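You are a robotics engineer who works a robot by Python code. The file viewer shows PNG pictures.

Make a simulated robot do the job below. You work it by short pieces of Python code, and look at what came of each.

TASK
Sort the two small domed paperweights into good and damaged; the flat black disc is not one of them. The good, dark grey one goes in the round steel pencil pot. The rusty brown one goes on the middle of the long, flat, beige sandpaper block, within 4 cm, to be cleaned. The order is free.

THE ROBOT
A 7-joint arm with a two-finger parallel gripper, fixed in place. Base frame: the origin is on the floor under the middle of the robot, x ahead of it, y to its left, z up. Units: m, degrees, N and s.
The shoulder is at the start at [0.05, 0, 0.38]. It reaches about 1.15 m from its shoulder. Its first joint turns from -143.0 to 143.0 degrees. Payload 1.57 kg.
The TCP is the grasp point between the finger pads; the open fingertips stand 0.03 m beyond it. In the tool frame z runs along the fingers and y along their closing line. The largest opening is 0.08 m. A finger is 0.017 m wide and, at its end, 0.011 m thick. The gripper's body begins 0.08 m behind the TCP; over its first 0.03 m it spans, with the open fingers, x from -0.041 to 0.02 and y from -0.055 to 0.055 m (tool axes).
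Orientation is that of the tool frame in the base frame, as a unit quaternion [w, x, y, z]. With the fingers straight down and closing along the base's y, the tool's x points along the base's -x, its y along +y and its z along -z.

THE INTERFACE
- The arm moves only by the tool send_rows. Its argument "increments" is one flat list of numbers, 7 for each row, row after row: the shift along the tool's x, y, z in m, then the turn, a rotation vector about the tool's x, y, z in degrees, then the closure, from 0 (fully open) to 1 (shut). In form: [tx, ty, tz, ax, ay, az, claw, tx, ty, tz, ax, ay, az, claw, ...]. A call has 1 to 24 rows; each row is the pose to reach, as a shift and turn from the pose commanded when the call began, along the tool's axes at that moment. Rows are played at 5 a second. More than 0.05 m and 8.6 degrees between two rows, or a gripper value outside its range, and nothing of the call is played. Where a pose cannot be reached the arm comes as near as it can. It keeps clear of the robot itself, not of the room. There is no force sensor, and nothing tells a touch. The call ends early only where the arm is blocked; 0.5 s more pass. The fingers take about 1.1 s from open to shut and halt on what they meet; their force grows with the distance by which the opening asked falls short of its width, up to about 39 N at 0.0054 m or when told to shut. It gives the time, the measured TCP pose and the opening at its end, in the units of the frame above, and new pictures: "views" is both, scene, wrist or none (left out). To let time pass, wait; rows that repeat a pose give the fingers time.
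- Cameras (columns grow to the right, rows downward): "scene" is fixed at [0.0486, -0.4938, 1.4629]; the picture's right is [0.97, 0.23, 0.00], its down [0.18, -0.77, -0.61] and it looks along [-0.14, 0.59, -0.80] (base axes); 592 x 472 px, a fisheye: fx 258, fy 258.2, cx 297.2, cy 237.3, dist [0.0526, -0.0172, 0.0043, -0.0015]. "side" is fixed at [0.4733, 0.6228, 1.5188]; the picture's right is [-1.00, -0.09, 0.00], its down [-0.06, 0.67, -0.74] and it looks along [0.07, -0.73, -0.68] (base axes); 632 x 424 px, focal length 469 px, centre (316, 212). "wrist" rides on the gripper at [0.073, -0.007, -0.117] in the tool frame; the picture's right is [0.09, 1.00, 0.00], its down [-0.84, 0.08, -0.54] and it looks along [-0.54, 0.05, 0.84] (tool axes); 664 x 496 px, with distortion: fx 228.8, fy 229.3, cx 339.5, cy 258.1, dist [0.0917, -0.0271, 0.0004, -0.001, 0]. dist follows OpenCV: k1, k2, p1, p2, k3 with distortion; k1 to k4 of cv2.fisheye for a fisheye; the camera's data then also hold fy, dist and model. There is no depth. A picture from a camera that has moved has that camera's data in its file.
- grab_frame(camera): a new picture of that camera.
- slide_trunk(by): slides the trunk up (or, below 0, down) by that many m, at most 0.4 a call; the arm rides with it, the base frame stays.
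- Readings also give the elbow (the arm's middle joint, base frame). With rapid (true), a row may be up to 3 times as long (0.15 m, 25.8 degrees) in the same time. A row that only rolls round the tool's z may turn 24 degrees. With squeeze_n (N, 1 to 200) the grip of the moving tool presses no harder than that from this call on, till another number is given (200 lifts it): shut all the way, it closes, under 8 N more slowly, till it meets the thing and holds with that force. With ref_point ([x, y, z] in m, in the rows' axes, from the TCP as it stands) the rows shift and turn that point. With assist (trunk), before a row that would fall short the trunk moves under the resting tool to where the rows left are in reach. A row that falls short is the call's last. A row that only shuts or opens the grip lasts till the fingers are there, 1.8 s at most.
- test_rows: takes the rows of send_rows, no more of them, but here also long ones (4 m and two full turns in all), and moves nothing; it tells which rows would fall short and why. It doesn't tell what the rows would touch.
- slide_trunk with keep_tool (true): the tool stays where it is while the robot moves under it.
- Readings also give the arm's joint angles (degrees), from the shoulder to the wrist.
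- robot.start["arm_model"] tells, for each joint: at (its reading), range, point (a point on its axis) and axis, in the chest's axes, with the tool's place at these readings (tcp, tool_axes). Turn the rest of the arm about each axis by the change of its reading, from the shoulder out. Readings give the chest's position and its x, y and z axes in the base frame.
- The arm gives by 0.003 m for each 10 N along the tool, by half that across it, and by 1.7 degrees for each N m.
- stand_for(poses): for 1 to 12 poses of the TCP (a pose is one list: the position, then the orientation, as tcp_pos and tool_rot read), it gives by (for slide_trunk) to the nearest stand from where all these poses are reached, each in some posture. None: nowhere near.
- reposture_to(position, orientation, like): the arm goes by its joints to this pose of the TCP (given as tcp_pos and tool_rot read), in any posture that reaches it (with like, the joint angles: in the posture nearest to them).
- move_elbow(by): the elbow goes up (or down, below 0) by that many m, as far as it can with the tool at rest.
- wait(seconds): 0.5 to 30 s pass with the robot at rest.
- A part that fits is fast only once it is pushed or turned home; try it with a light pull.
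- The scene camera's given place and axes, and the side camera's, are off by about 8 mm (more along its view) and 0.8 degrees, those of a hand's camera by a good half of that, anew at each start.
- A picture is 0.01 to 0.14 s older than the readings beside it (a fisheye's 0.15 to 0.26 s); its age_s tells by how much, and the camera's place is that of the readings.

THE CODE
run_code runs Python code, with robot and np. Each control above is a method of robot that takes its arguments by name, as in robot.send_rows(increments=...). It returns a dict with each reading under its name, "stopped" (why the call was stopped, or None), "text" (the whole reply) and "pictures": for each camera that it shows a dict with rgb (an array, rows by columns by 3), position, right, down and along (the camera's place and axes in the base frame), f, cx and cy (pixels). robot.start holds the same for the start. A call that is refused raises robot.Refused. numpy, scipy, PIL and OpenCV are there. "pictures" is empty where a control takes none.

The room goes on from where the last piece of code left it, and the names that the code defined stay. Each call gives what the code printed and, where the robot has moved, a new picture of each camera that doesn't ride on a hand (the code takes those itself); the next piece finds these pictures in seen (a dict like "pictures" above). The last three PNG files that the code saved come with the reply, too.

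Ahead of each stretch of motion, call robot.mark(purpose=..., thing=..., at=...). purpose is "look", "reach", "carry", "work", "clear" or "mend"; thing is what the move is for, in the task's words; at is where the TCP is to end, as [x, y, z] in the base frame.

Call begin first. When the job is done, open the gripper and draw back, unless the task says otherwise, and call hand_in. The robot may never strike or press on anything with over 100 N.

Request:
begin()

```text
The code runs in /workdir/runs/start0.
time: 0.0
tcp_pos: [0.3602, 0.1554, 0.7359]
tool_rot: [0.0, 0.001, 1.0, 0.001]
gripper_width: 0.0798
joint angles: [-24.2, -0.9, -1.1, 18.9, 2.4, 35.7, 24.9]
elbow: [0.1435, 0.0527, 0.9929]
trunk travel left (down, up): [-0.1, 0.11]
chest position: [0.0001, 0.0004, 0.4648]
chest axes: [[1.0, 0.0, -0.0003], [0.0, 1.0, -0.0015], [0.0003, 0.0015, 1.0]]
at 0 s; pictures: scene, side
```

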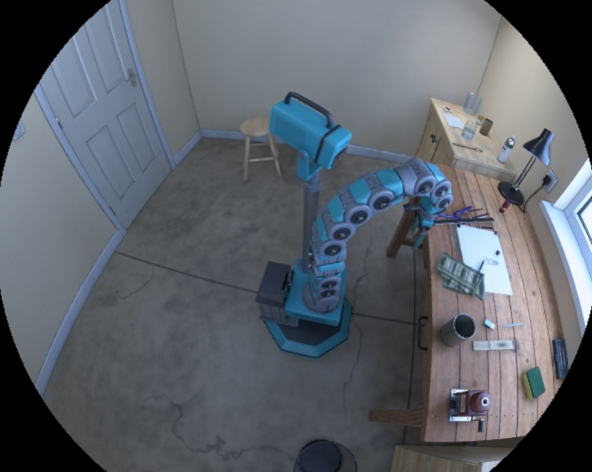

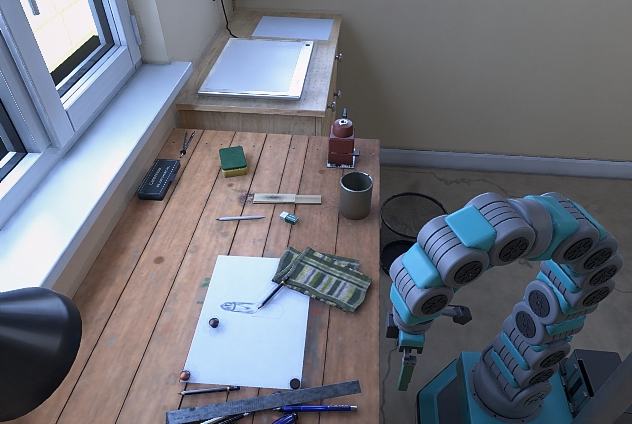

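```python
from PIL import Image
import cv2
print(robot.start.keys())
print(robot.start['arm_model'])
P=robot.start['pictures']
for k,v in P.items():
    print(k,{a:(b if a!='rgb' else b.shape) for a,b in v.items()})
w=robot.grab_frame(camera='wrist')
W=w['pictures']['wrist']
print({a:(b if a!='rgb' else b.shape) for a,b in W.items()})
Image.fromarray(W['rgb']).resize((1328,992),Image.LANCZOS).save('w0.png')
def crop(rgb,box,s,name):
    im=Image.fromarray(rgb).crop(box)
    im.resize((im.width*s,im.height*s),Image.BICUBIC).save(name)
crop(P['side']['rgb'],(150,100,400,424),4,'s0.png')
crop(P['scene']['rgb'],(400,170,592,450),4,'c0.png')
```

```text
dict_keys(['stopped', 'text', 'time', 'tcp_pos', 'tool_rot', 'gripper_width', 'joint angles', 'elbow', 'trunk travel left (down, up)', 'chest position', 'chest axes', 'pictures', 'arm_model'])
{'at': [-24.2, -0.88, -1.13, 18.9, 2.41, 35.67, 24.89], 'range': [[-141.0, 141.0], [-24.0, 37.0], [-36.0, 36.0], [-17.0, 37.0], [-164.0, 164.0], [-39.0, 39.0], [-172.0, 172.0]], 'point': [[0.0499, -0.0006, -0.0847], [0.0468, -0.0023, 0.1442], [0.0401, -0.0039, 0.2879], [0.1426, 0.052, 0.5299], [0.2051, 0.0809, 0.551], [0.3599, 0.1525, 0.4882], [0.3599, 0.1527, 0.4282]], 'axis': [[0.0003, 0.0015, -1.0], [-1.2299, 2.7363, 0.0037], [1.8222, 0.8189, 0.0938], [-1.632, 3.6488, -0.1525], [0.8681, 0.4005, 0.2934], [-1.2585, 2.7232, 0.0062], [0.0, 0.0023, -1.0]], 'slides': [False, False, False, False, False, False, False], 'tcp': [0.3599, 0.153, 0.2732], 'tool_axes': [[-1.0, 0.0015, 0.0], [0.0015, 1.0, 0.0023], [0.0, 0.0023, -1.0]]}
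scene {'position': array([ 0.0486, -0.4938,  1.4629]), 'right': array([0.9729, 0.2312, 0.    ]), 'down': array([ 0.184 , -0.7745, -0.6052]), 'along': array([-0.1399,  0.5888, -0.7961]), 'f': 258.0, 'cx': 297.2, 'cy': 237.3, 'fy': 258.2, 'dist': array([ 0.0526, -0.0172,  0.0043, -0.0015]), 'model': 'fisheye', 'age_s': 0.184, 'rgb': (472, 592, 3)}
wrist {'position': array([0.2874, 0.1478, 0.8529]), 'right': array([-9.00e-02,  9.96e-01, -7.00e-04]), 'down': array([0.8374, 0.076 , 0.5412]), 'along': array([ 0.539 ,  0.0481, -0.8409]), 'f': 228.8, 'cx': 339.5, 'cy': 258.1, 'fy': 229.3, 'dist': array([ 0.0917, -0.0271,  0.0004, -0.001 ,  0.    ]), 'model': 'radial', 'age_s': 0.026, 'rgb': (496, 664, 3)}
side {'position': array([0.4733, 0.6228, 1.5188]), 'right': array([-0.9957, -0.0922,  0.    ]), 'down': array([-0.0623,  0.6728, -0.7372]), 'along': array([ 0.068 , -0.7341, -0.6756]), 'f': 469.3, 'cx': 316.0, 'cy': 212.0, 'age_s': 0.043, 'rgb': (424, 632, 3)}
{'position': array([0.2874, 0.1478, 0.8529]), 'right': array([-9.00e-02,  9.96e-01, -7.00e-04]), 'down': array([0.8374, 0.076 , 0.5412]), 'along': array([ 0.539 ,  0.0481, -0.8409]), 'f': 228.8, 'cx': 339.5, 'cy': 258.1, 'fy': 229.3, 'dist': array([ 0.0917, -0.0271,  0.0004, -0.001 ,  0.    ]), 'model': 'radial', 'age_s': 0.026, 'rgb': (496, 664, 3)}
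at 0 s; pictures: w0.png, s0.png, c0.png
```

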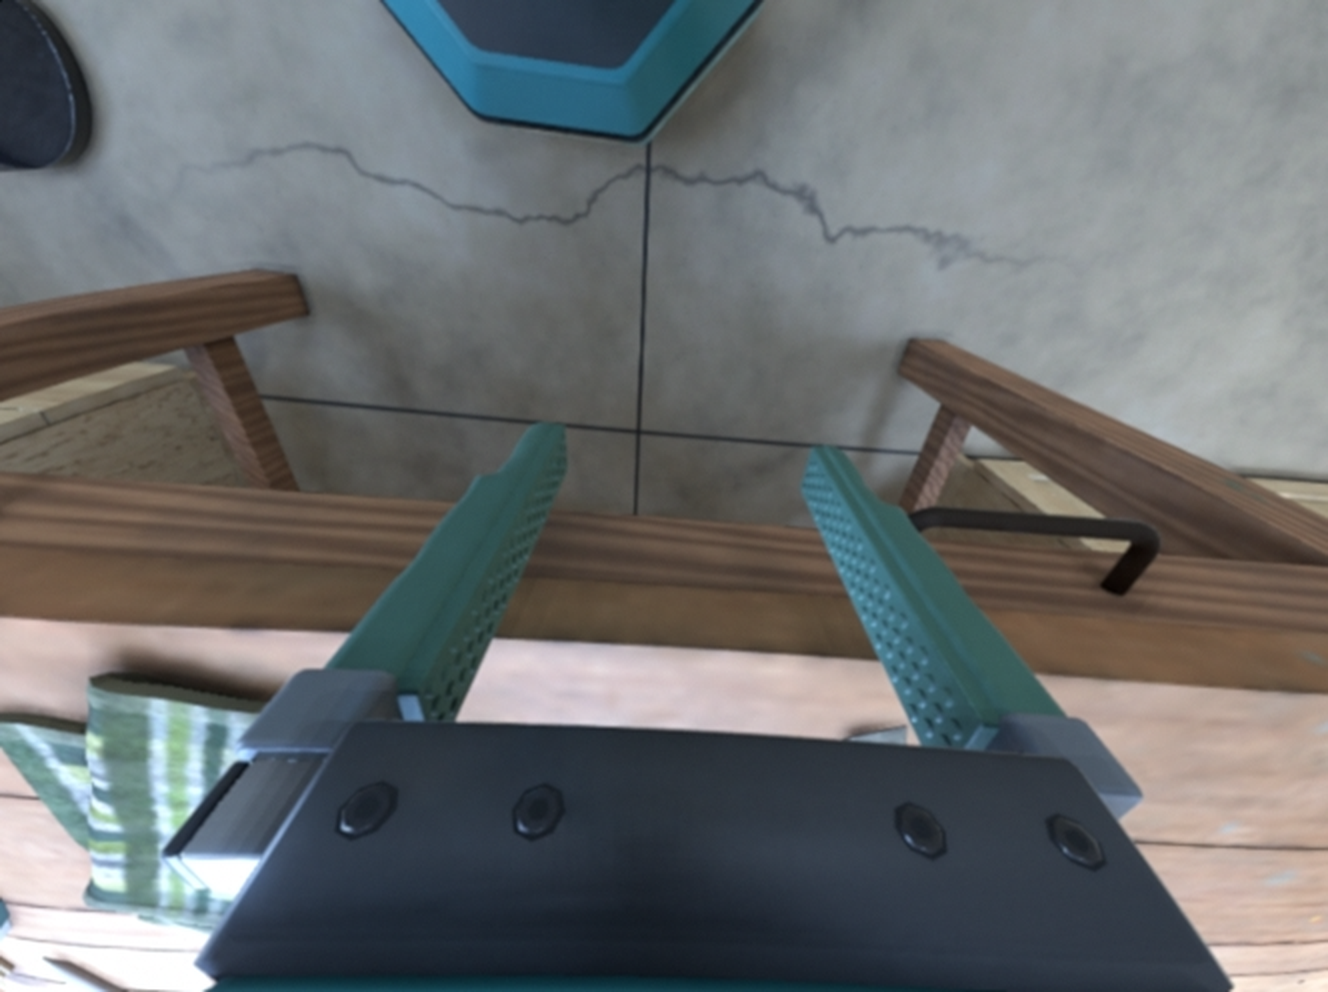

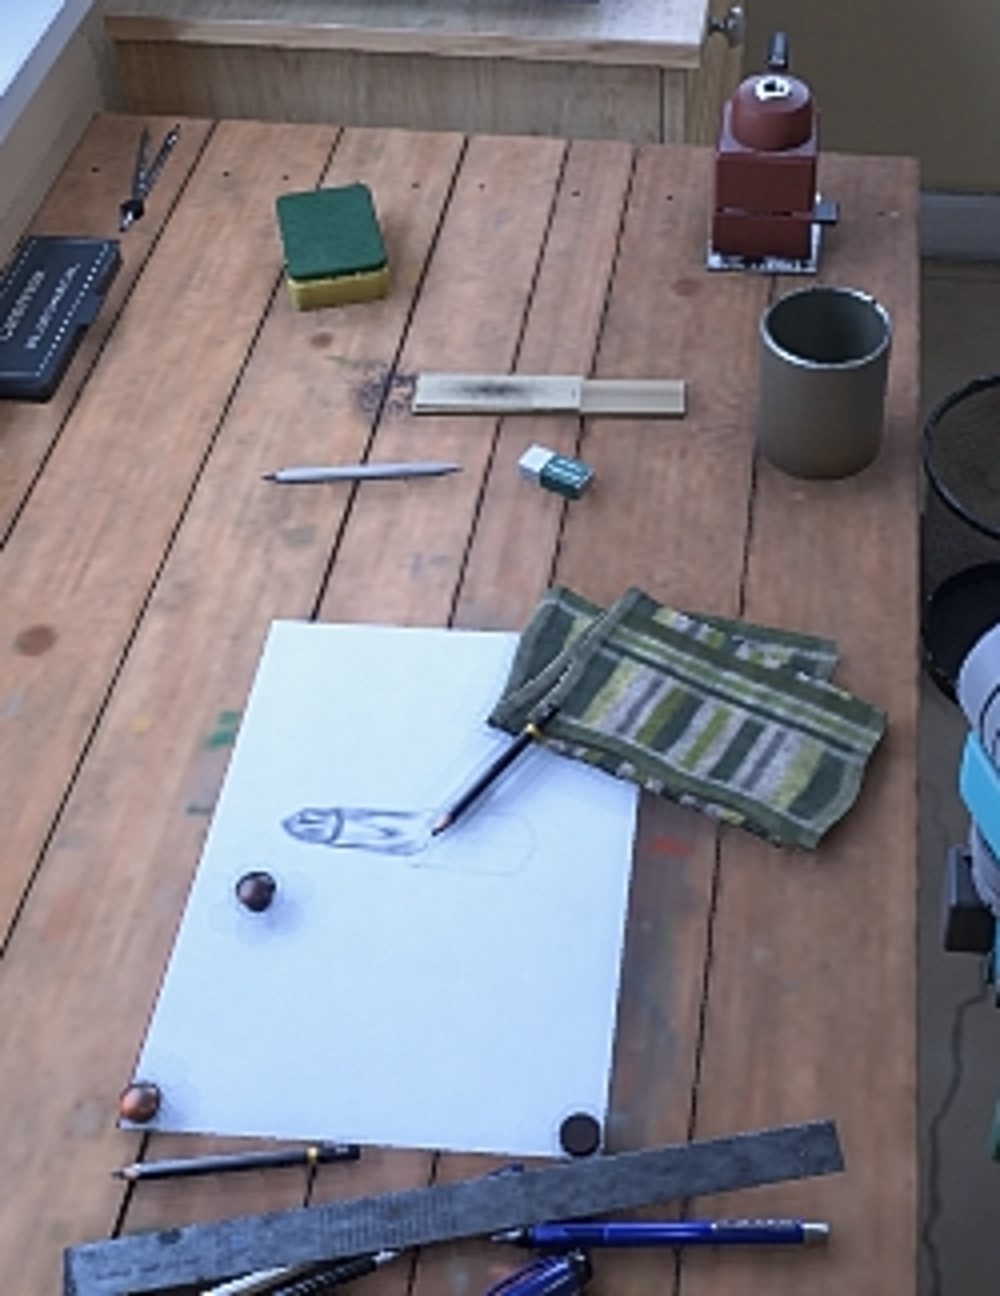

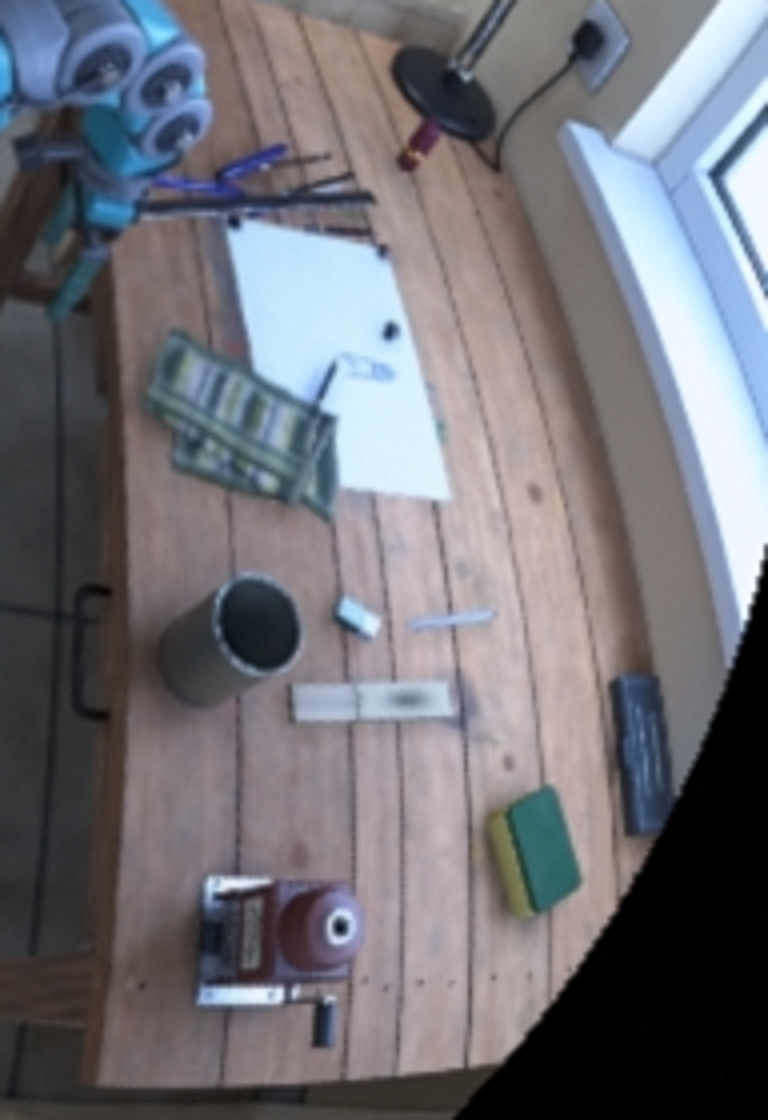

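```python
from scipy.spatial.transform import Rotation as Rot
def ray(c,u,v):
    f=c['f']; fy=c.get('fy',f)
    K=np.array([[f,0,c['cx']],[0,fy,c['cy']],[0,0,1.]])
    p=np.array([[[u,v]]],float)
    m=c.get('model')
    if m=='fisheye':
        x,y=cv2.fisheye.undistortPoints(p,K,np.array(c['dist'],float))[0,0]
    elif m=='radial':
        x,y=cv2.undistortPointsIter(p,K,np.array(c['dist'],float),None,None,(cv2.TERM_CRITERIA_COUNT|cv2.TERM_CRITERIA_EPS,100,1e-9))[0,0]
    else:
        x,y=(u-c['cx'])/f,(v-c['cy'])/fy
    d=x*np.array(c['right'])+y*np.array(c['down'])+np.array(c['along'])
    return np.array(c['position'],float),d/np.linalg.norm(d)
def proj(c,X):
    X=np.atleast_2d(X)-np.array(c['position'])
    Q=X@np.array([c['right'],c['down'],c['along']]).T
    f=c['f']; fy=c.get('fy',f)
    K=np.array([[f,0,c['cx']],[0,fy,c['cy']],[0,0,1.]])
    m=c.get('model')
    if m=='fisheye':
        return cv2.fisheye.projectPoints(Q[None],np.zeros(3),np.zeros(3),K,np.array(c['dist'],float))[0][0]
    d=np.array(c['dist'],float) if m=='radial' else np.zeros(5)
    return cv2.projectPoints(Q,np.zeros(3),np.zeros(3),K,d)[0][:,0]
def tri(*rs):
    A=np.zeros((3,3));b=np.zeros(3)
    for o,d in rs:
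        M=np.eye(3)-np.outer(d,d);A+=M;b+=M@o
    X=np.linalg.solve(A,b)
    return X,[float(np.linalg.norm(np.cross(X-o,d))) for o,d in rs]
def onz(c,u,v,z):
    o,d=ray(c,u,v);return o+d*(z-o[2])/d[2]
S=P['side'];C=P['scene']
def sp(x,y):return (150+(x+.5)/4-.5,100+(y+.5)/4-.5)
def cp(x,y):return (400+(x+.5)/4-.5,170+(y+.5)/4-.5)
pairs={'dark':((256,890),(391,330)),'rust':((140,1101),(383,251)),'disc':((580,1134),(235,221)),
'paperc':((273,620),(451,500)),'pottop':((826,325),(259,624)),'blk_far_L':((414,412),(450,682)),'blk_far_R':((418,374),(455,716)),'blk_near_L':((686,414),(292,684)),'blk_near_R':((685,381),(294,722)),
'sharp':((772,88),(340,928)),'tablecorner':((918,158),(98,1085)),'knot':((35,640),(535,492)),'knot2':((321,340),(508,762)),'knot3':((686,288),(299,854)),'stumptip':((264,478),(497,615))}
np.set_printoptions(precision=4,suppress=True)
for k,(a,b) in pairs.items():
    print(k,*tri(ray(S,*sp(*a)),ray(C,*cp(*b))))
crop(S['rgb'],(170,300,320,400),8,'s1.png')
crop(S['rgb'],(230,160,390,240),8,'s2.png')
crop(C['rgb'],(430,300,540,370),10,'c1.png')
```

```text
dark [0.7104 0.1318 0.7668] [0.00275164641774219, 0.002751646417741956]
rust [0.733  0.2405 0.7647] [0.0035831804478918435, 0.0035831804478916496]
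disc [0.5438 0.2355 0.7617] [0.002305979153732109, 0.0023059791537318984]
paperc [ 0.7486 -0.0456  0.7576] [0.0021392017420991368, 0.002139201742099096]
pottop [ 0.4578 -0.2249  0.8423] [0.0017290983612029305, 0.0017290983612029247]
blk_far_L [ 0.7069 -0.2224  0.7599] [0.0009827601583418737, 0.0009827601583417887]
blk_far_R [ 0.7087 -0.2531  0.7627] [0.0008929652346457115, 0.0008929652346456267]
blk_near_L [ 0.5398 -0.2354  0.7591] [0.0005169833963687565, 0.0005169833963688144]
blk_near_R [ 0.542  -0.2661  0.7584] [0.001763501327851156, 0.001763501327851088]
sharp [ 0.5009 -0.4343  0.8686] [0.0013558481831654856, 0.001355848183165385]
tablecorner [ 0.3959 -0.5357  0.7543] [0.0009042299368832762, 0.0009042299368831569]
knot [ 0.8736 -0.0206  0.7561] [0.0021942610688965446, 0.0021942610688966352]
knot2 [ 0.7785 -0.2889  0.7544] [0.002233572869363295, 0.002233572869363282]
knot3 [ 0.5496 -0.3672  0.7529] [0.0022581383702400576, 0.0022581383702399913]
stumptip [ 0.7822 -0.156   0.7579] [0.0014171101686391572, 0.0014171101686391828]
at 0 s; pictures: s1.png, s2.png, c1.png
```

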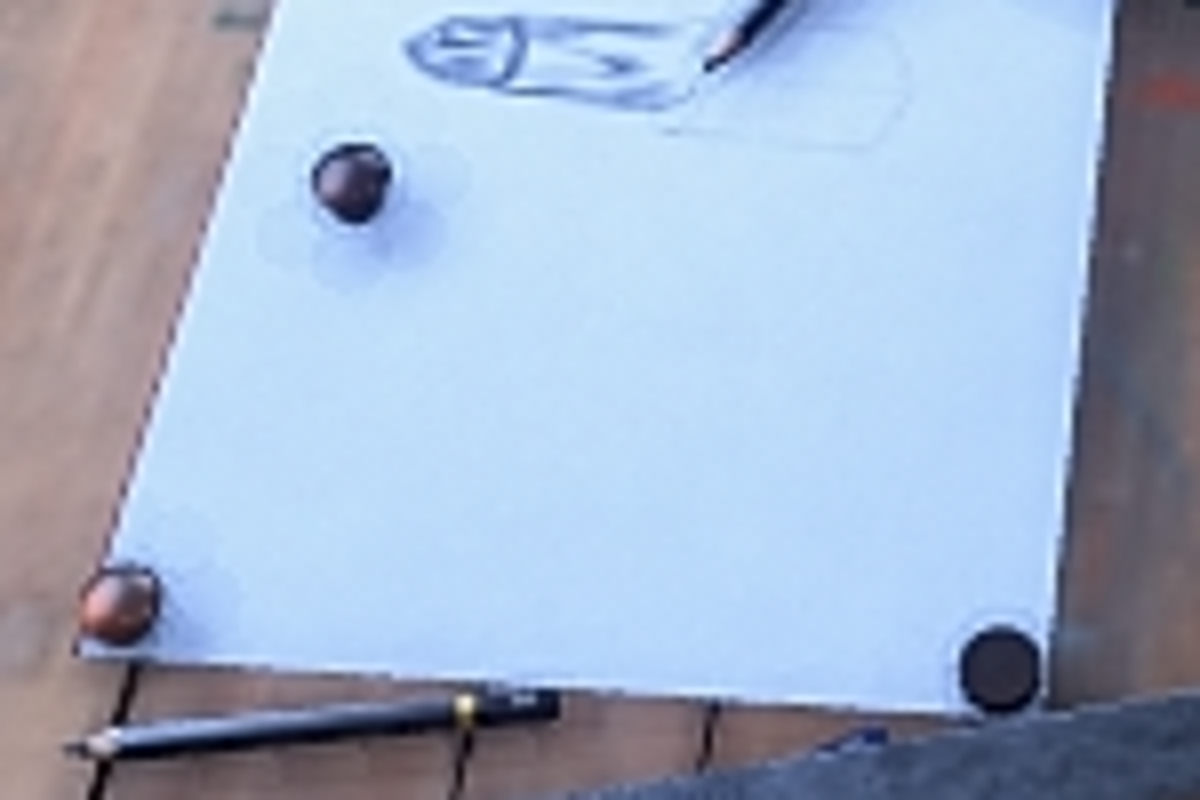

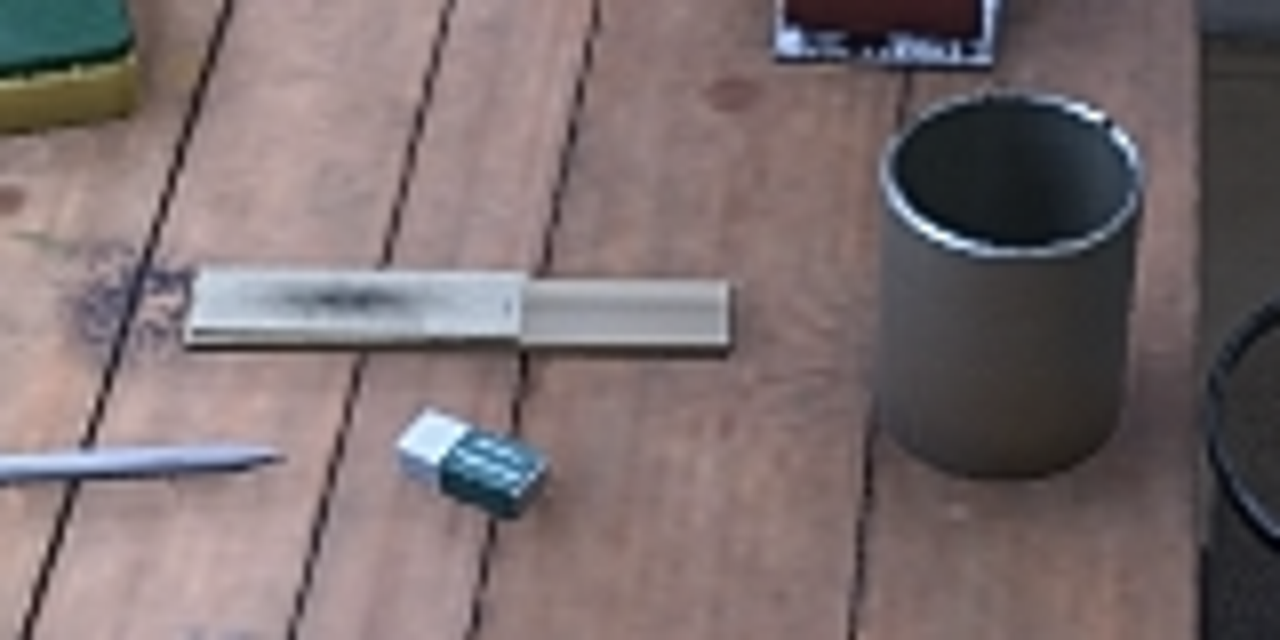

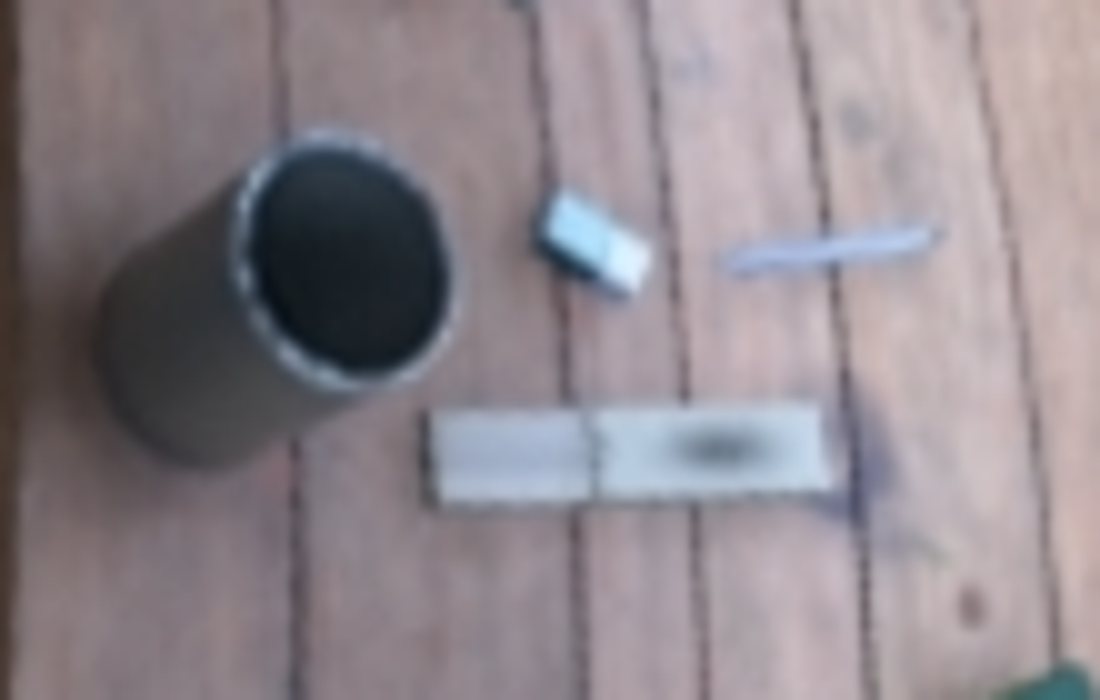

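```python
crop(C['rgb'],(470,100,592,240),8,'c2.png')
crop(S['rgb'],(0,250,220,424),5,'s3.png')
crop(S['rgb'],(360,220,520,424),5,'s4.png')
def pose(p,R):
    q=Rot.from_matrix(R).as_quat();return list(map(float,p))+[float(q[3]),float(q[0]),float(q[1]),float(q[2])]
R0=np.diag([-1.,1,-1])
for p in [(0.71,0.132,0.79),(0.733,0.24,0.79),(0.458,-0.225,0.80),(0.458,-0.225,0.92),(0.63,-0.245,0.80),(0.71,0.132,0.90)]:
    print(p,robot.stand_for(poses=[pose(p,R0)])['text'])
```

```text
(0.71, 0.132, 0.79) by: None
(0.733, 0.24, 0.79) by: None
(0.458, -0.225, 0.8) by: 0.1
(0.458, -0.225, 0.92) by: None
(0.63, -0.245, 0.8) by: None
(0.71, 0.132, 0.9) by: None
at 0 s; pictures: scene, side, c2.png, s3.png, s4.png
```

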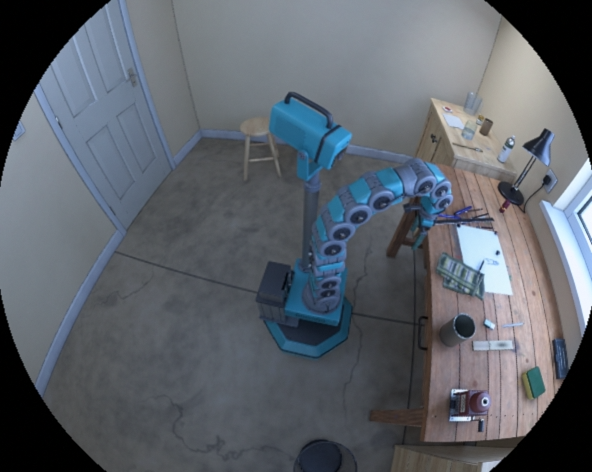

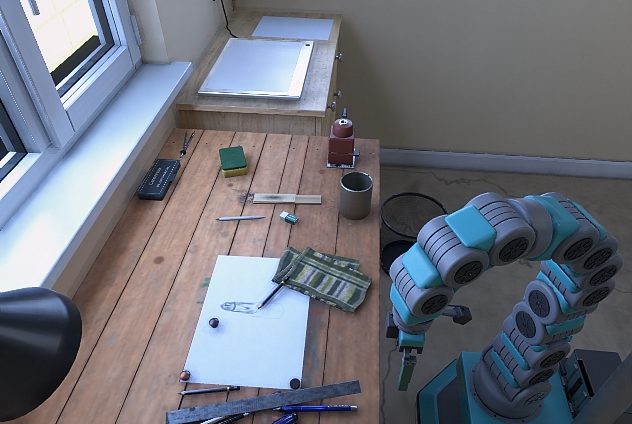

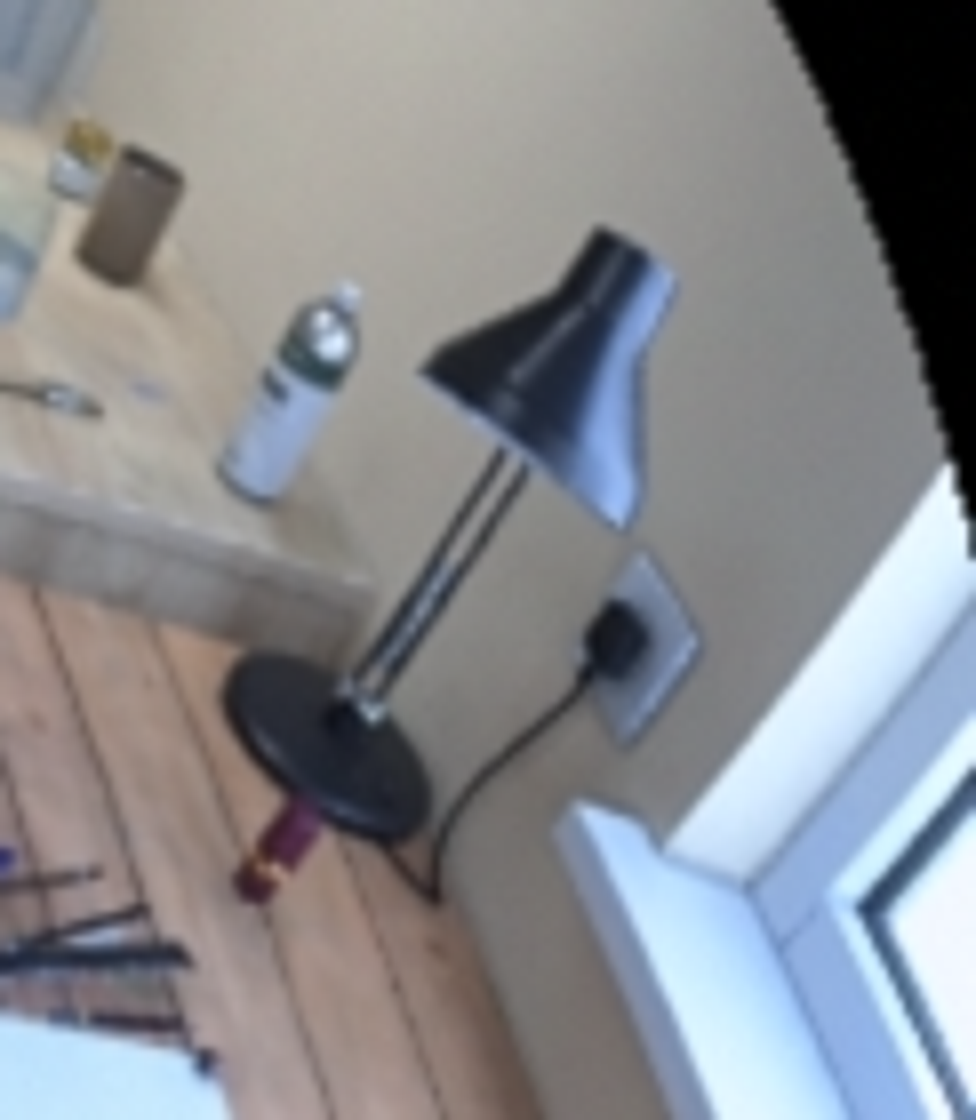

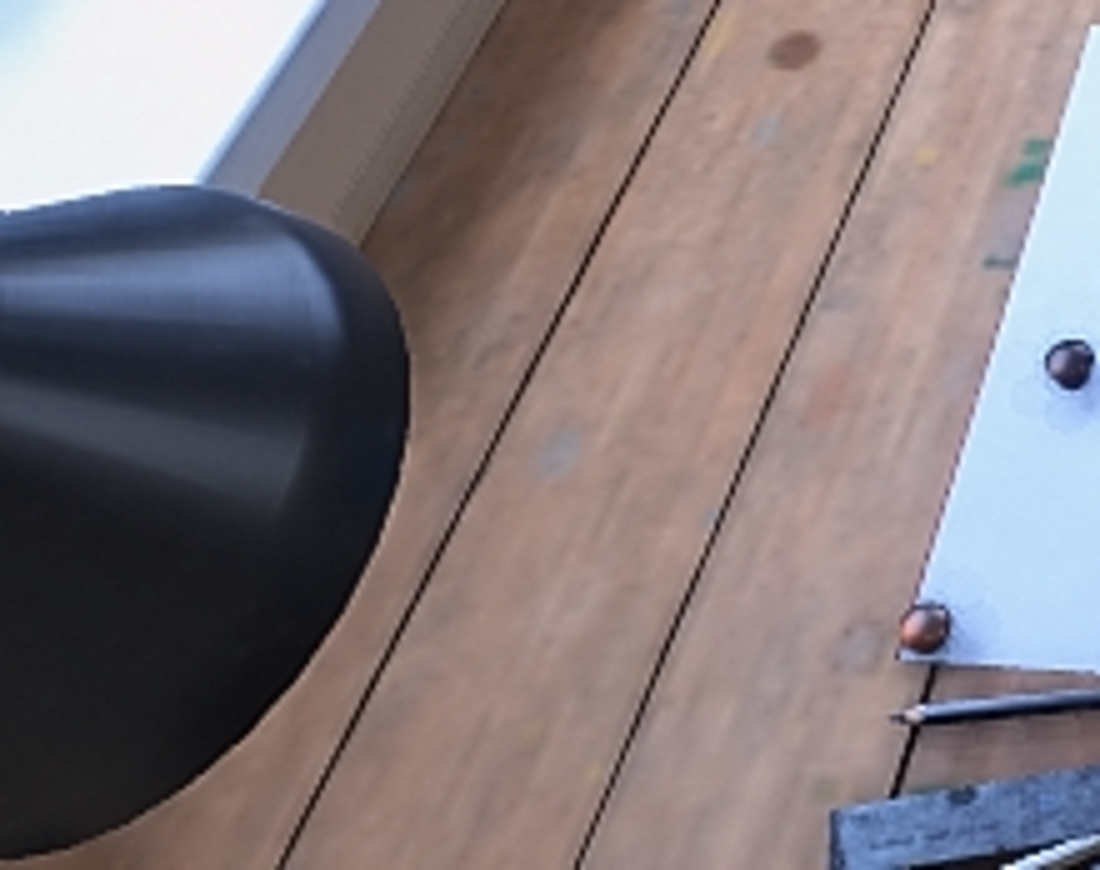

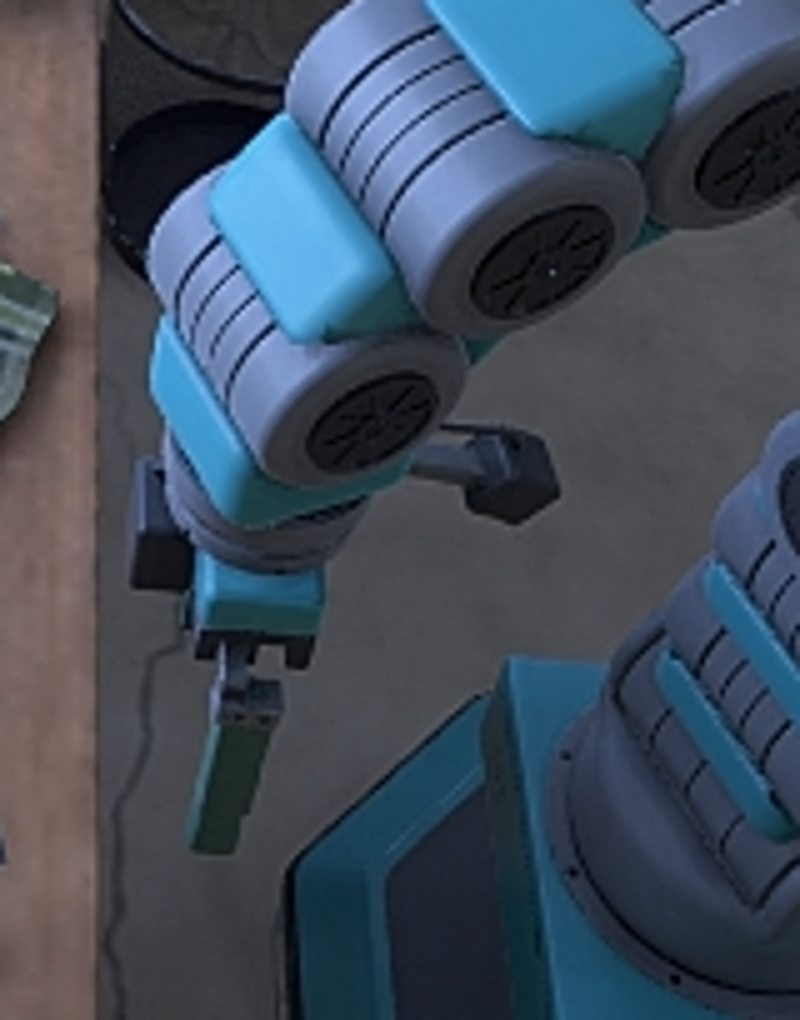

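```python
def Rt(yaw,tilt,roll=0):
    # fingers down, leaned outward (tips away from the robot) by tilt along heading yaw, then rolled about tool z
    return (Rot.from_euler('z',yaw,degrees=True)*Rot.from_euler('y',-tilt,degrees=True)).as_matrix()@R0@Rot.from_euler('z',roll,degrees=True).as_matrix()
print(Rt(0,30))
import time
T={'dark':(0.71,0.132,0.79),'darkup':(0.69,0.13,0.84),'rust':(0.725,0.238,0.79),'rustup':(0.70,0.23,0.84),'potin':(0.458,-0.225,0.80),'potup':(0.458,-0.225,0.90),'blk':(0.63,-0.245,0.80),'blkup':(0.62,-0.24,0.85)}
for k,p in T.items():
    yaw=np.degrees(np.arctan2(p[1],p[0]-0.05))
    out=[]
    for t in (0,5,10,15,20,25,30,35,40,45,50):
        r=robot.stand_for(poses=[pose(p,Rt(yaw,t))])
        out.append((t,r.get('by')))
    print(k,round(yaw),out)
for zz in (1.0,1.1,1.2):
    print(zz,onz(S,82,322,zz),onz(S,40,288,zz),onz(S,0,422,zz))
def c2(x,y):return (470+(x+.5)/8-.5,100+(y+.5)/8-.5)
for uv in [(420,370),(625,528),(640,255)]:
    print([onz(C,*c2(*uv),zz) for zz in (1.0,1.1,1.2)])
print(onz(C,*c2(330,745),0.77))
```

```text
[[-0.866  0.     0.5  ]
 [ 0.     1.     0.   ]
 [-0.5    0.    -0.866]]
dark 11 [(0, None), (5, None), (10, None), (15, 0.1), (20, 0.1), (25, 0.1), (30, 0.1), (35, 0.1), (40, 0.1), (45, 0.1), (50, 0.0)]
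darkup 11 [(0, None), (5, None), (10, None), (15, 0.1), (20, 0.1), (25, 0.1), (30, 0.1), (35, 0.1), (40, 0.1), (45, 0.1), (50, 0.1)]
rust 19 [(0, None), (5, None), (10, None), (15, None), (20, 0.1), (25, 0.1), (30, 0.1), (35, 0.1), (40, 0.1), (45, 0.1), (50, 0.1)]
rustup 19 [(0, None), (5, None), (10, None), (15, None), (20, 0.1), (25, 0.1), (30, 0.1), (35, 0.1), (40, 0.1), (45, 0.1), (50, 0.1)]
potin -29 [(0, 0.1), (5, 0.1), (10, 0.1), (15, 0.0), (20, 0.0), (25, 0.0), (30, 0.0), (35, 0.0), (40, 0.0), (45, 0.0), (50, 0.0)]
potup -29 [(0, None), (5, None), (10, 0.1), (15, 0.1), (20, 0.1), (25, 0.1), (30, 0.1), (35, 0.1), (40, 0.1), (45, 0.0), (50, 0.0)]
blk -23 [(0, None), (5, None), (10, 0.1), (15, 0.1), (20, 0.1), (25, 0.1), (30, 0.1), (35, 0.1), (40, 0.1), (45, 0.0), (50, 0.0)]
blkup -23 [(0, None), (5, None), (10, None), (15, 0.1), (20, 0.1), (25, 0.1), (30, 0.1), (35, 0.1), (40, 0.1), (45, 0.1), (50, 0.1)]
1.0 [0.8095 0.2984 1.    ] [0.8932 0.2502 1.    ] [0.8399 0.4314 1.    ]
1.1 [0.7447 0.361  1.1   ] [0.8123 0.322  1.1   ] [0.7693 0.4683 1.1   ]
1.2 [0.6799 0.4235 1.2   ] [0.7313 0.3939 1.2   ] [0.6986 0.5052 1.2   ]
[array([0.9059, 0.648 , 1.    ]), array([0.7207, 0.4013, 1.1   ]), array([0.5355, 0.1547, 1.2   ])]
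[array([1.0247, 0.539 , 1.    ]), array([0.8139, 0.3159, 1.1   ]), array([0.603 , 0.0928, 1.2   ])]
[array([1.3958, 1.0963, 1.    ]), array([1.1047, 0.7528, 1.1   ]), array([0.8137, 0.4093, 1.2   ])]
[0.9315 0.5541 0.77  ]
at 0 s; pictures: scene, side
```

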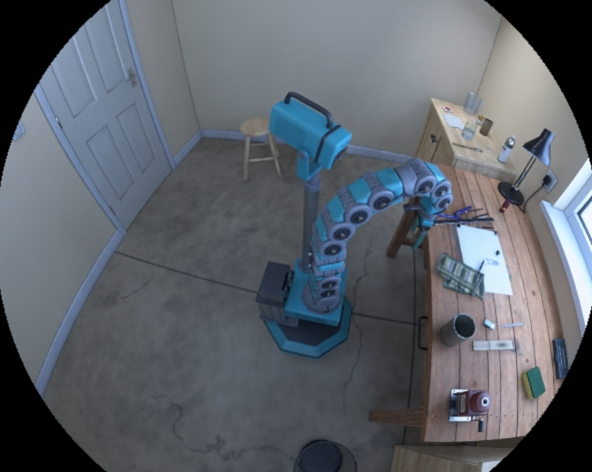

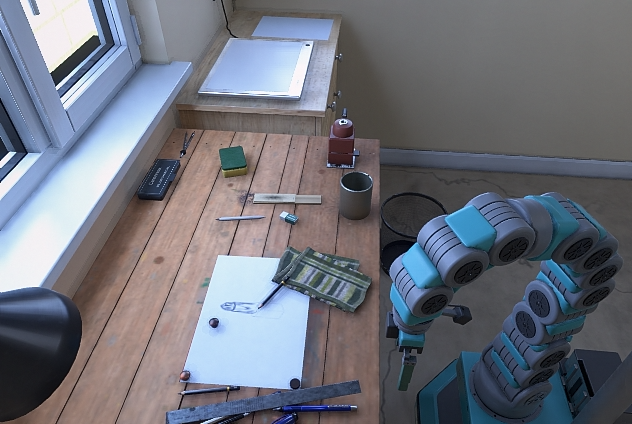

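```python
def getpose(r):
    q=r['tool_rot'];return np.array(r['tcp_pos'],float),Rot.from_quat([q[1],q[2],q[3],q[0]]).as_matrix()
robot.mark(purpose='reach',thing='dark grey paperweight',at=[0.36,0.155,0.846])
r=robot.slide_trunk(by=0.11)
print(r['text'])
last=r
W1=robot.grab_frame(camera='wrist')['pictures']['wrist']
Image.fromarray(W1['rgb']).resize((1328,992),Image.LANCZOS).save('w1.png')
def torows(poses,p0,Rr):
    rows=[]
    for p,R,c in poses:
        rows+=list(Rr.T@(np.array(p)-p0))+list(Rot.from_matrix(Rr.T@R).as_rotvec(degrees=True))+[c]
    return [float(x) for x in rows]
def test(poses):
    p0,Rr=getpose(last)
    return robot.test_rows(increments=torows(poses,p0,Rr))['text']
for t in (14,17,20):
    print(t,test([((0.5,0.14,0.87),Rt(11,t),0.5),((0.66,0.122,0.86),Rt(11,t),0.5),((0.70,0.13,0.785),Rt(11,t),0.5),((0.69,0.12,0.85),Rt(11,t),0.5),((0.45,-0.22,0.895),Rt(-29,12),0.5),((0.455,-0.223,0.80),Rt(-29,5),0.5)]))
for t in (17,20,23):
    print(t,test([((0.5,0.14,0.87),Rt(11,t),0.5),((0.69,0.22,0.85),Rt(19,t),0.5),((0.722,0.237,0.785),Rt(19,t),0.5),((0.70,0.23,0.84),Rt(19,t),0.5),((0.61,-0.235,0.86),Rt(-25,t),0.5),((0.62,-0.24,0.79),Rt(-25,t),0.5)]))
```

```text
time: 1.9
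tcp_pos: [0.3611, 0.1555, 0.8467]
tool_rot: [0.0, 0.001, 1.0, 0.0]
gripper_width: 0.0798
joint angles: [-24.3, -0.8, -1.1, 18.8, 2.2, 35.8, 25.0]
elbow: [0.1456, 0.053, 1.1029]
trunk travel left (down, up): [-0.21, 0.0]
chest position: [-0.0002, 0.0017, 0.5735]
chest axes: [[1.0, 0.0, -0.0003], [0.0, 1.0, -0.0015], [0.0003, 0.0015, 1.0]]
14 would fall short: row 4 (row 4: joint 6 at its end (1 is at the shoulder); short by 0.004 m and 0.0 degrees; another posture of the arm reaches the last pose; with assist the robot looks for a place from which the rows are in reach)
17 every row is in reach
20 every row is in reach
17 would fall short: row 2, 4 (row 2: joint 6 at its end (1 is at the shoulder); short by 0.005 m and 0.0 degrees; another posture of the arm reaches the last pose; with assist the robot looks for a place from which the rows are in reach)
20 every row is in reach
23 every row is in reach
at 2 s; pictures: scene, side, w1.png
```

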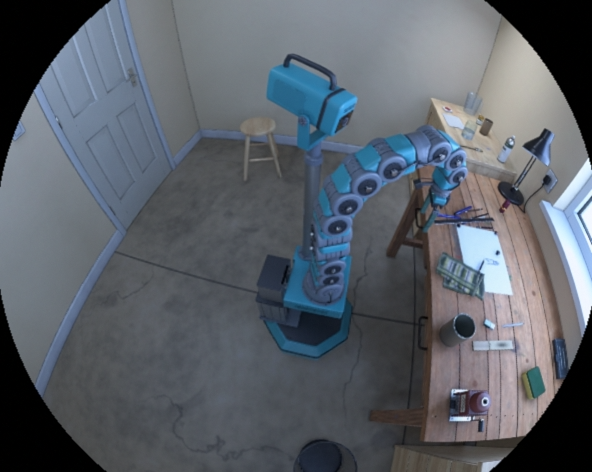

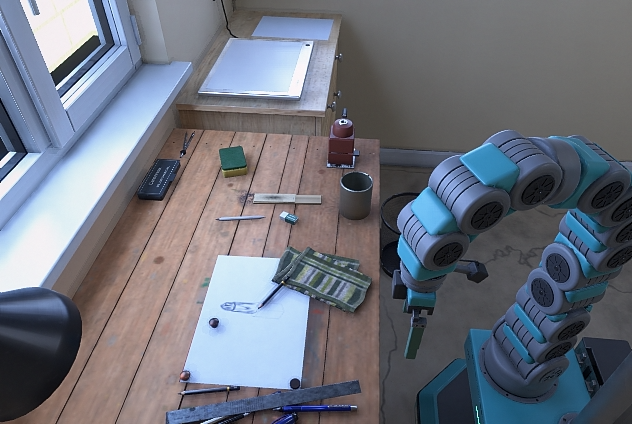

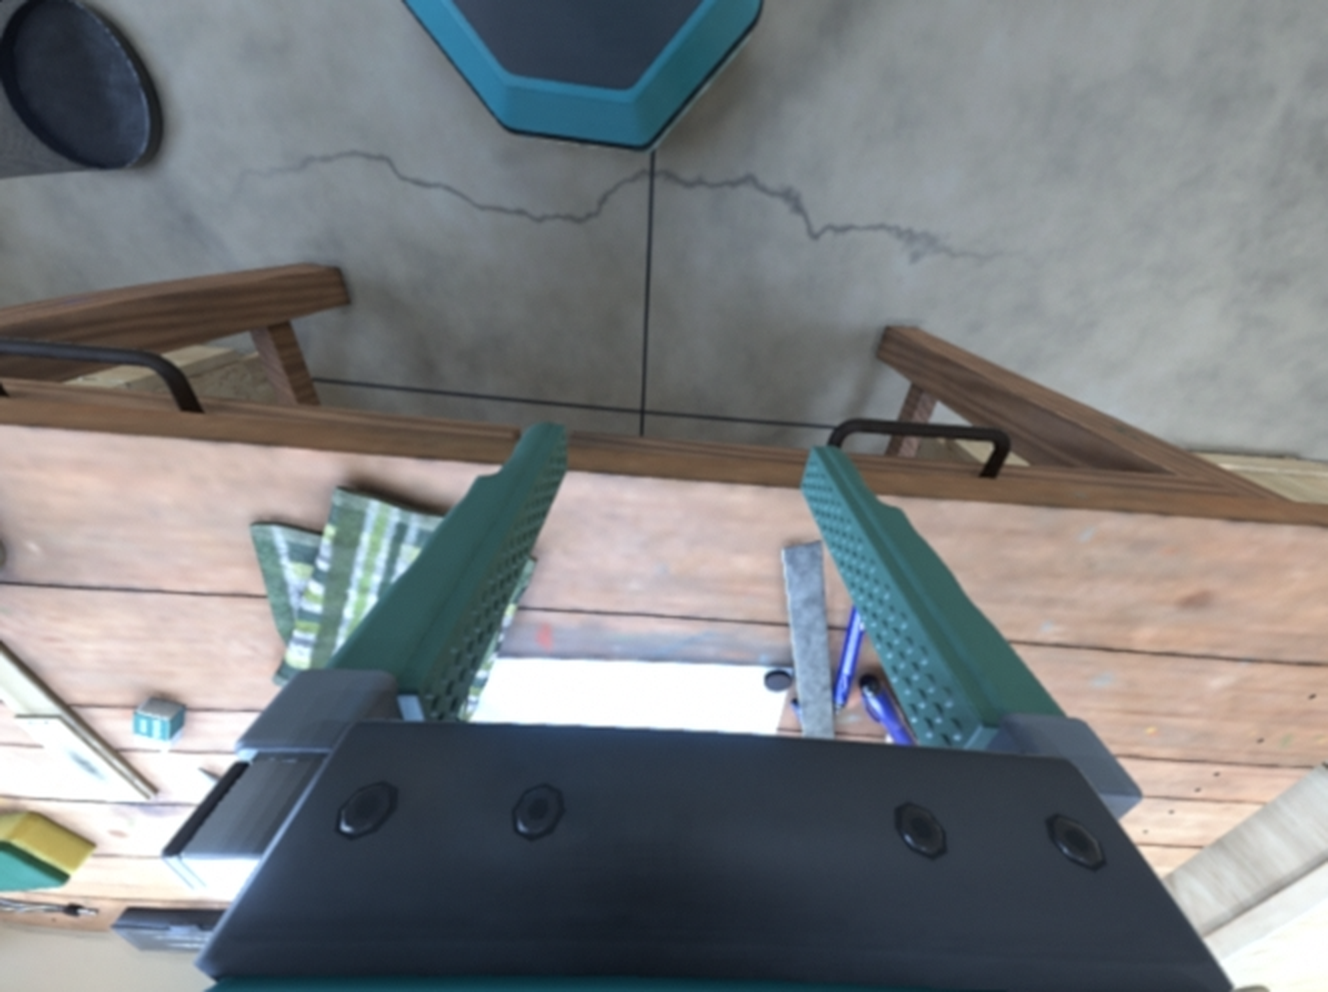

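```python
from scipy.spatial.transform import Slerp
from scipy.interpolate import CubicSpline, PchipInterpolator
cmd=[*getpose(last),0.0]
def path(wps,vmax=0.04,amax=7.0,nmin=3,n=None):
    # wps: list of (p,R,claw) after the present commanded pose; smooth path, eased at both ends
    pts=[tuple(cmd)]+list(wps)
    Pp=np.array([w[0] for w in pts],float);Rs=Rot.from_matrix([w[1] for w in pts]);cl=[w[2] for w in pts]
    seg=[max(np.linalg.norm(Pp[i+1]-Pp[i])/vmax,np.degrees((Rs[i].inv()*Rs[i+1]).magnitude())/amax,1e-3) for i in range(len(pts)-1)]
    s=np.r_[0,np.cumsum(seg)]
    f=PchipInterpolator(s,Pp) if len(pts)>2 else (lambda t:Pp[0]+(Pp[1]-Pp[0])*t/s[-1])
    sl=Slerp(s,Rs)
    N=n or max(nmin,int(np.ceil(s[-1]))+2)
    while True:
        k=np.arange(N)+0.5
        w=np.minimum(1,np.minimum(k,N-k)/2.2)
        t=np.minimum(np.cumsum(w)/w.sum()*s[-1],s[-1])
        out=[(f(x),sl(x).as_matrix(),float(np.interp(x,s,cl))) for x in t]
        al=[pts[0]]+out
        if all(np.linalg.norm(al[i+1][0]-al[i][0])<0.049 and np.degrees(Rot.from_matrix(al[i][1].T@al[i+1][1]).magnitude())<8.4 for i in range(N)):return out
        N+=1
def go(poses,views='wrist',**kw):
    global last,cmd
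    r=robot.send_rows(increments=torows(poses,cmd[0],cmd[1]),views=views,**kw)
    last=r;print(r['text'])
    cmd=[np.array(poses[-1][0]),poses[-1][1],poses[-1][2]]
    p,R=getpose(r)
    print('err',p-cmd[0],Rot.from_matrix(cmd[1].T@R).as_rotvec(degrees=True),'stopped',r['stopped'])
    return r
def chk(poses):
    return robot.test_rows(increments=torows(poses,cmd[0],cmd[1]))['text']
Rd=Rt(11,17)
tip=np.array([0.710,0.132,0.758])
pre=tip-Rd[:,2]*0.10
ps=path([(pre,Rd,0.45)])
print(len(ps),pre,chk(ps))
if 'every row' in chk(ps):
    robot.mark(purpose='reach',thing='dark grey paperweight',at=list(map(float,pre)))
    r=go(ps)
    W2=robot.grab_frame(camera='wrist')['pictures']['wrist'];r2=r
    Image.fromarray(W2['rgb']).resize((1328,992),Image.LANCZOS).save('w2.png')
```

```text
11 [0.6813 0.1264 0.8536] every row is in reach
time: 5.4
tcp_pos: [0.6823, 0.1244, 0.8554]
tool_rot: [0.147, -0.095, 0.984, 0.014]
gripper_width: 0.0445
joint angles: [-18.1, 13.1, 3.4, 3.4, -6.1, 36.6, -0.8]
elbow: [0.3838, 0.0705, 1.0221]
joints allow a turn about the tool's z of: [180.0, -170.0]
trunk travel left (down, up): [-0.21, 0.0]
chest position: [0.002, 0.0008, 0.5734]
chest axes: [[1.0, 0.0, -0.0022], [0.0, 1.0, -0.0016], [0.0022, 0.0016, 1.0]]
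err [ 0.001  -0.002   0.0018] [ 0.0132  0.0089 -0.031 ] stopped None
at 5 s; pictures: scene, side, w2.png
```

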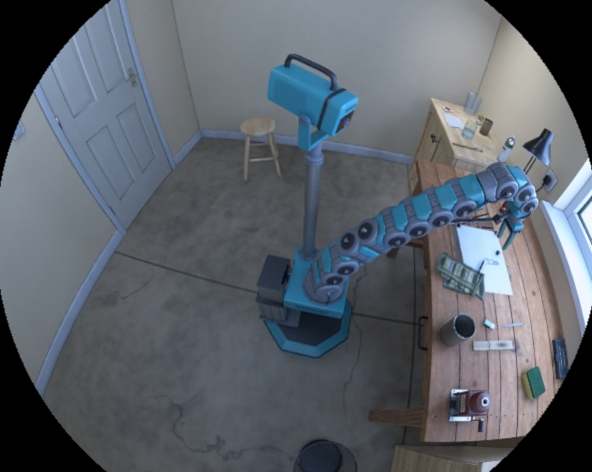

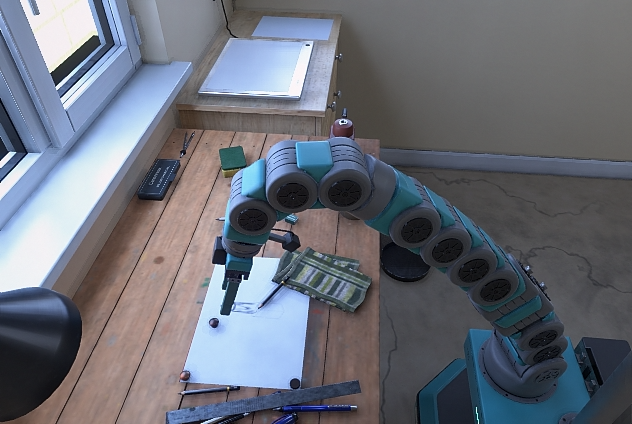

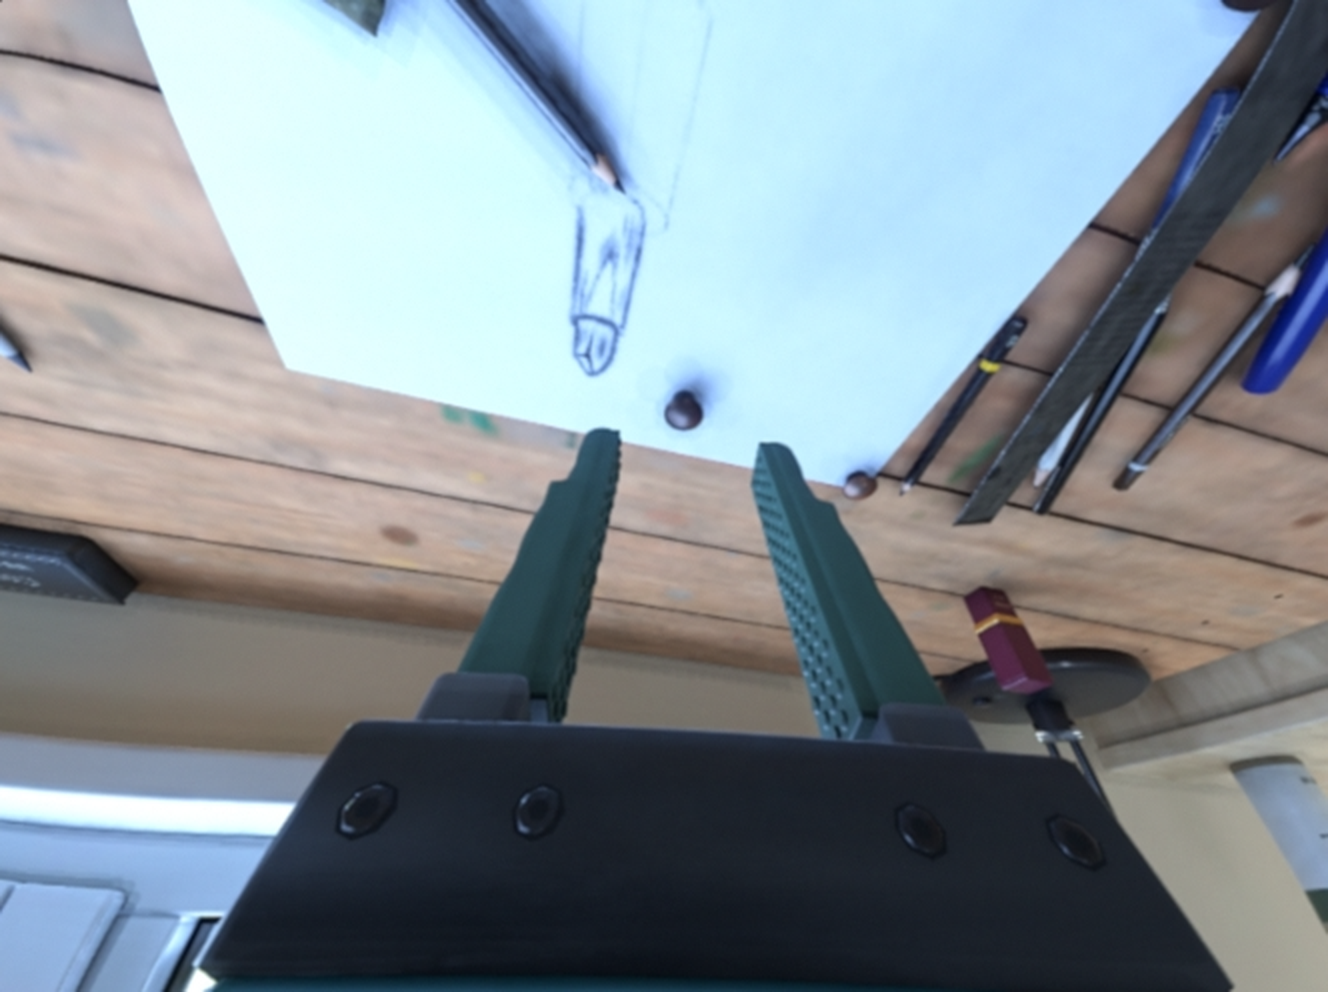

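```python
def avg(cam,n=6):
    fs=[robot.grab_frame(camera=cam)['pictures'][cam] for i in range(n)]
    c=dict(fs[0]);c['rgb']=np.mean([f['rgb'].astype(float) for f in fs],0).round().astype(np.uint8);return c
W2=avg('wrist');S2=avg('side');C2=avg('scene')
from PIL import ImageDraw
def view(c,box,s,name,pts=(),lines=(),gamma=1.0):
    rgb=(255*(c['rgb']/255.)**gamma).astype(np.uint8)
    im=Image.fromarray(rgb).crop(box);im=im.resize((im.width*s,im.height*s),Image.BICUBIC)
    d=ImageDraw.Draw(im)
    T=lambda uv:((uv[0]+.5-box[0])*s,(uv[1]+.5-box[1])*s)
    for X in pts:
        x,y=T(proj(c,X)[0]);d.ellipse([x-2,y-2,x+2,y+2],fill=(255,0,0))
    for L in lines:
        d.line([T(u) for u in proj(c,np.array(L))],fill=(255,255,0),width=1)
    im.save(name)
def fingerlines(p,R,w):
    L=[]
    for sg in(-1,1):
        y0=sg*w/2;y1=sg*(w/2+0.011)
        L.append([p+R@np.array(v) for v in [(.0085,y0,0.0),(.0085,y0,.03),(-.0085,y0,.03),(-.0085,y0,0)]])
        L.append([p+R@np.array(v) for v in [(.0085,y0,.03),(.0085,y1,.03),(.0085,y1,0.0)]])
    return L
p2,R2=getpose(r2)
view(W2,(280,175,450,275),8,'a.png',lines=fingerlines(p2,R2,0.0445),gamma=0.7)
view(S2,(190,265,260,335),14,'b.png',lines=fingerlines(p2,R2,0.0445),gamma=0.7)
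view(C2,(470,200,540,270),14,'c.png',lines=fingerlines(p2,R2,0.0445),gamma=0.7)
```

```text
at 5 s; pictures: a.png, b.png, c.png
```

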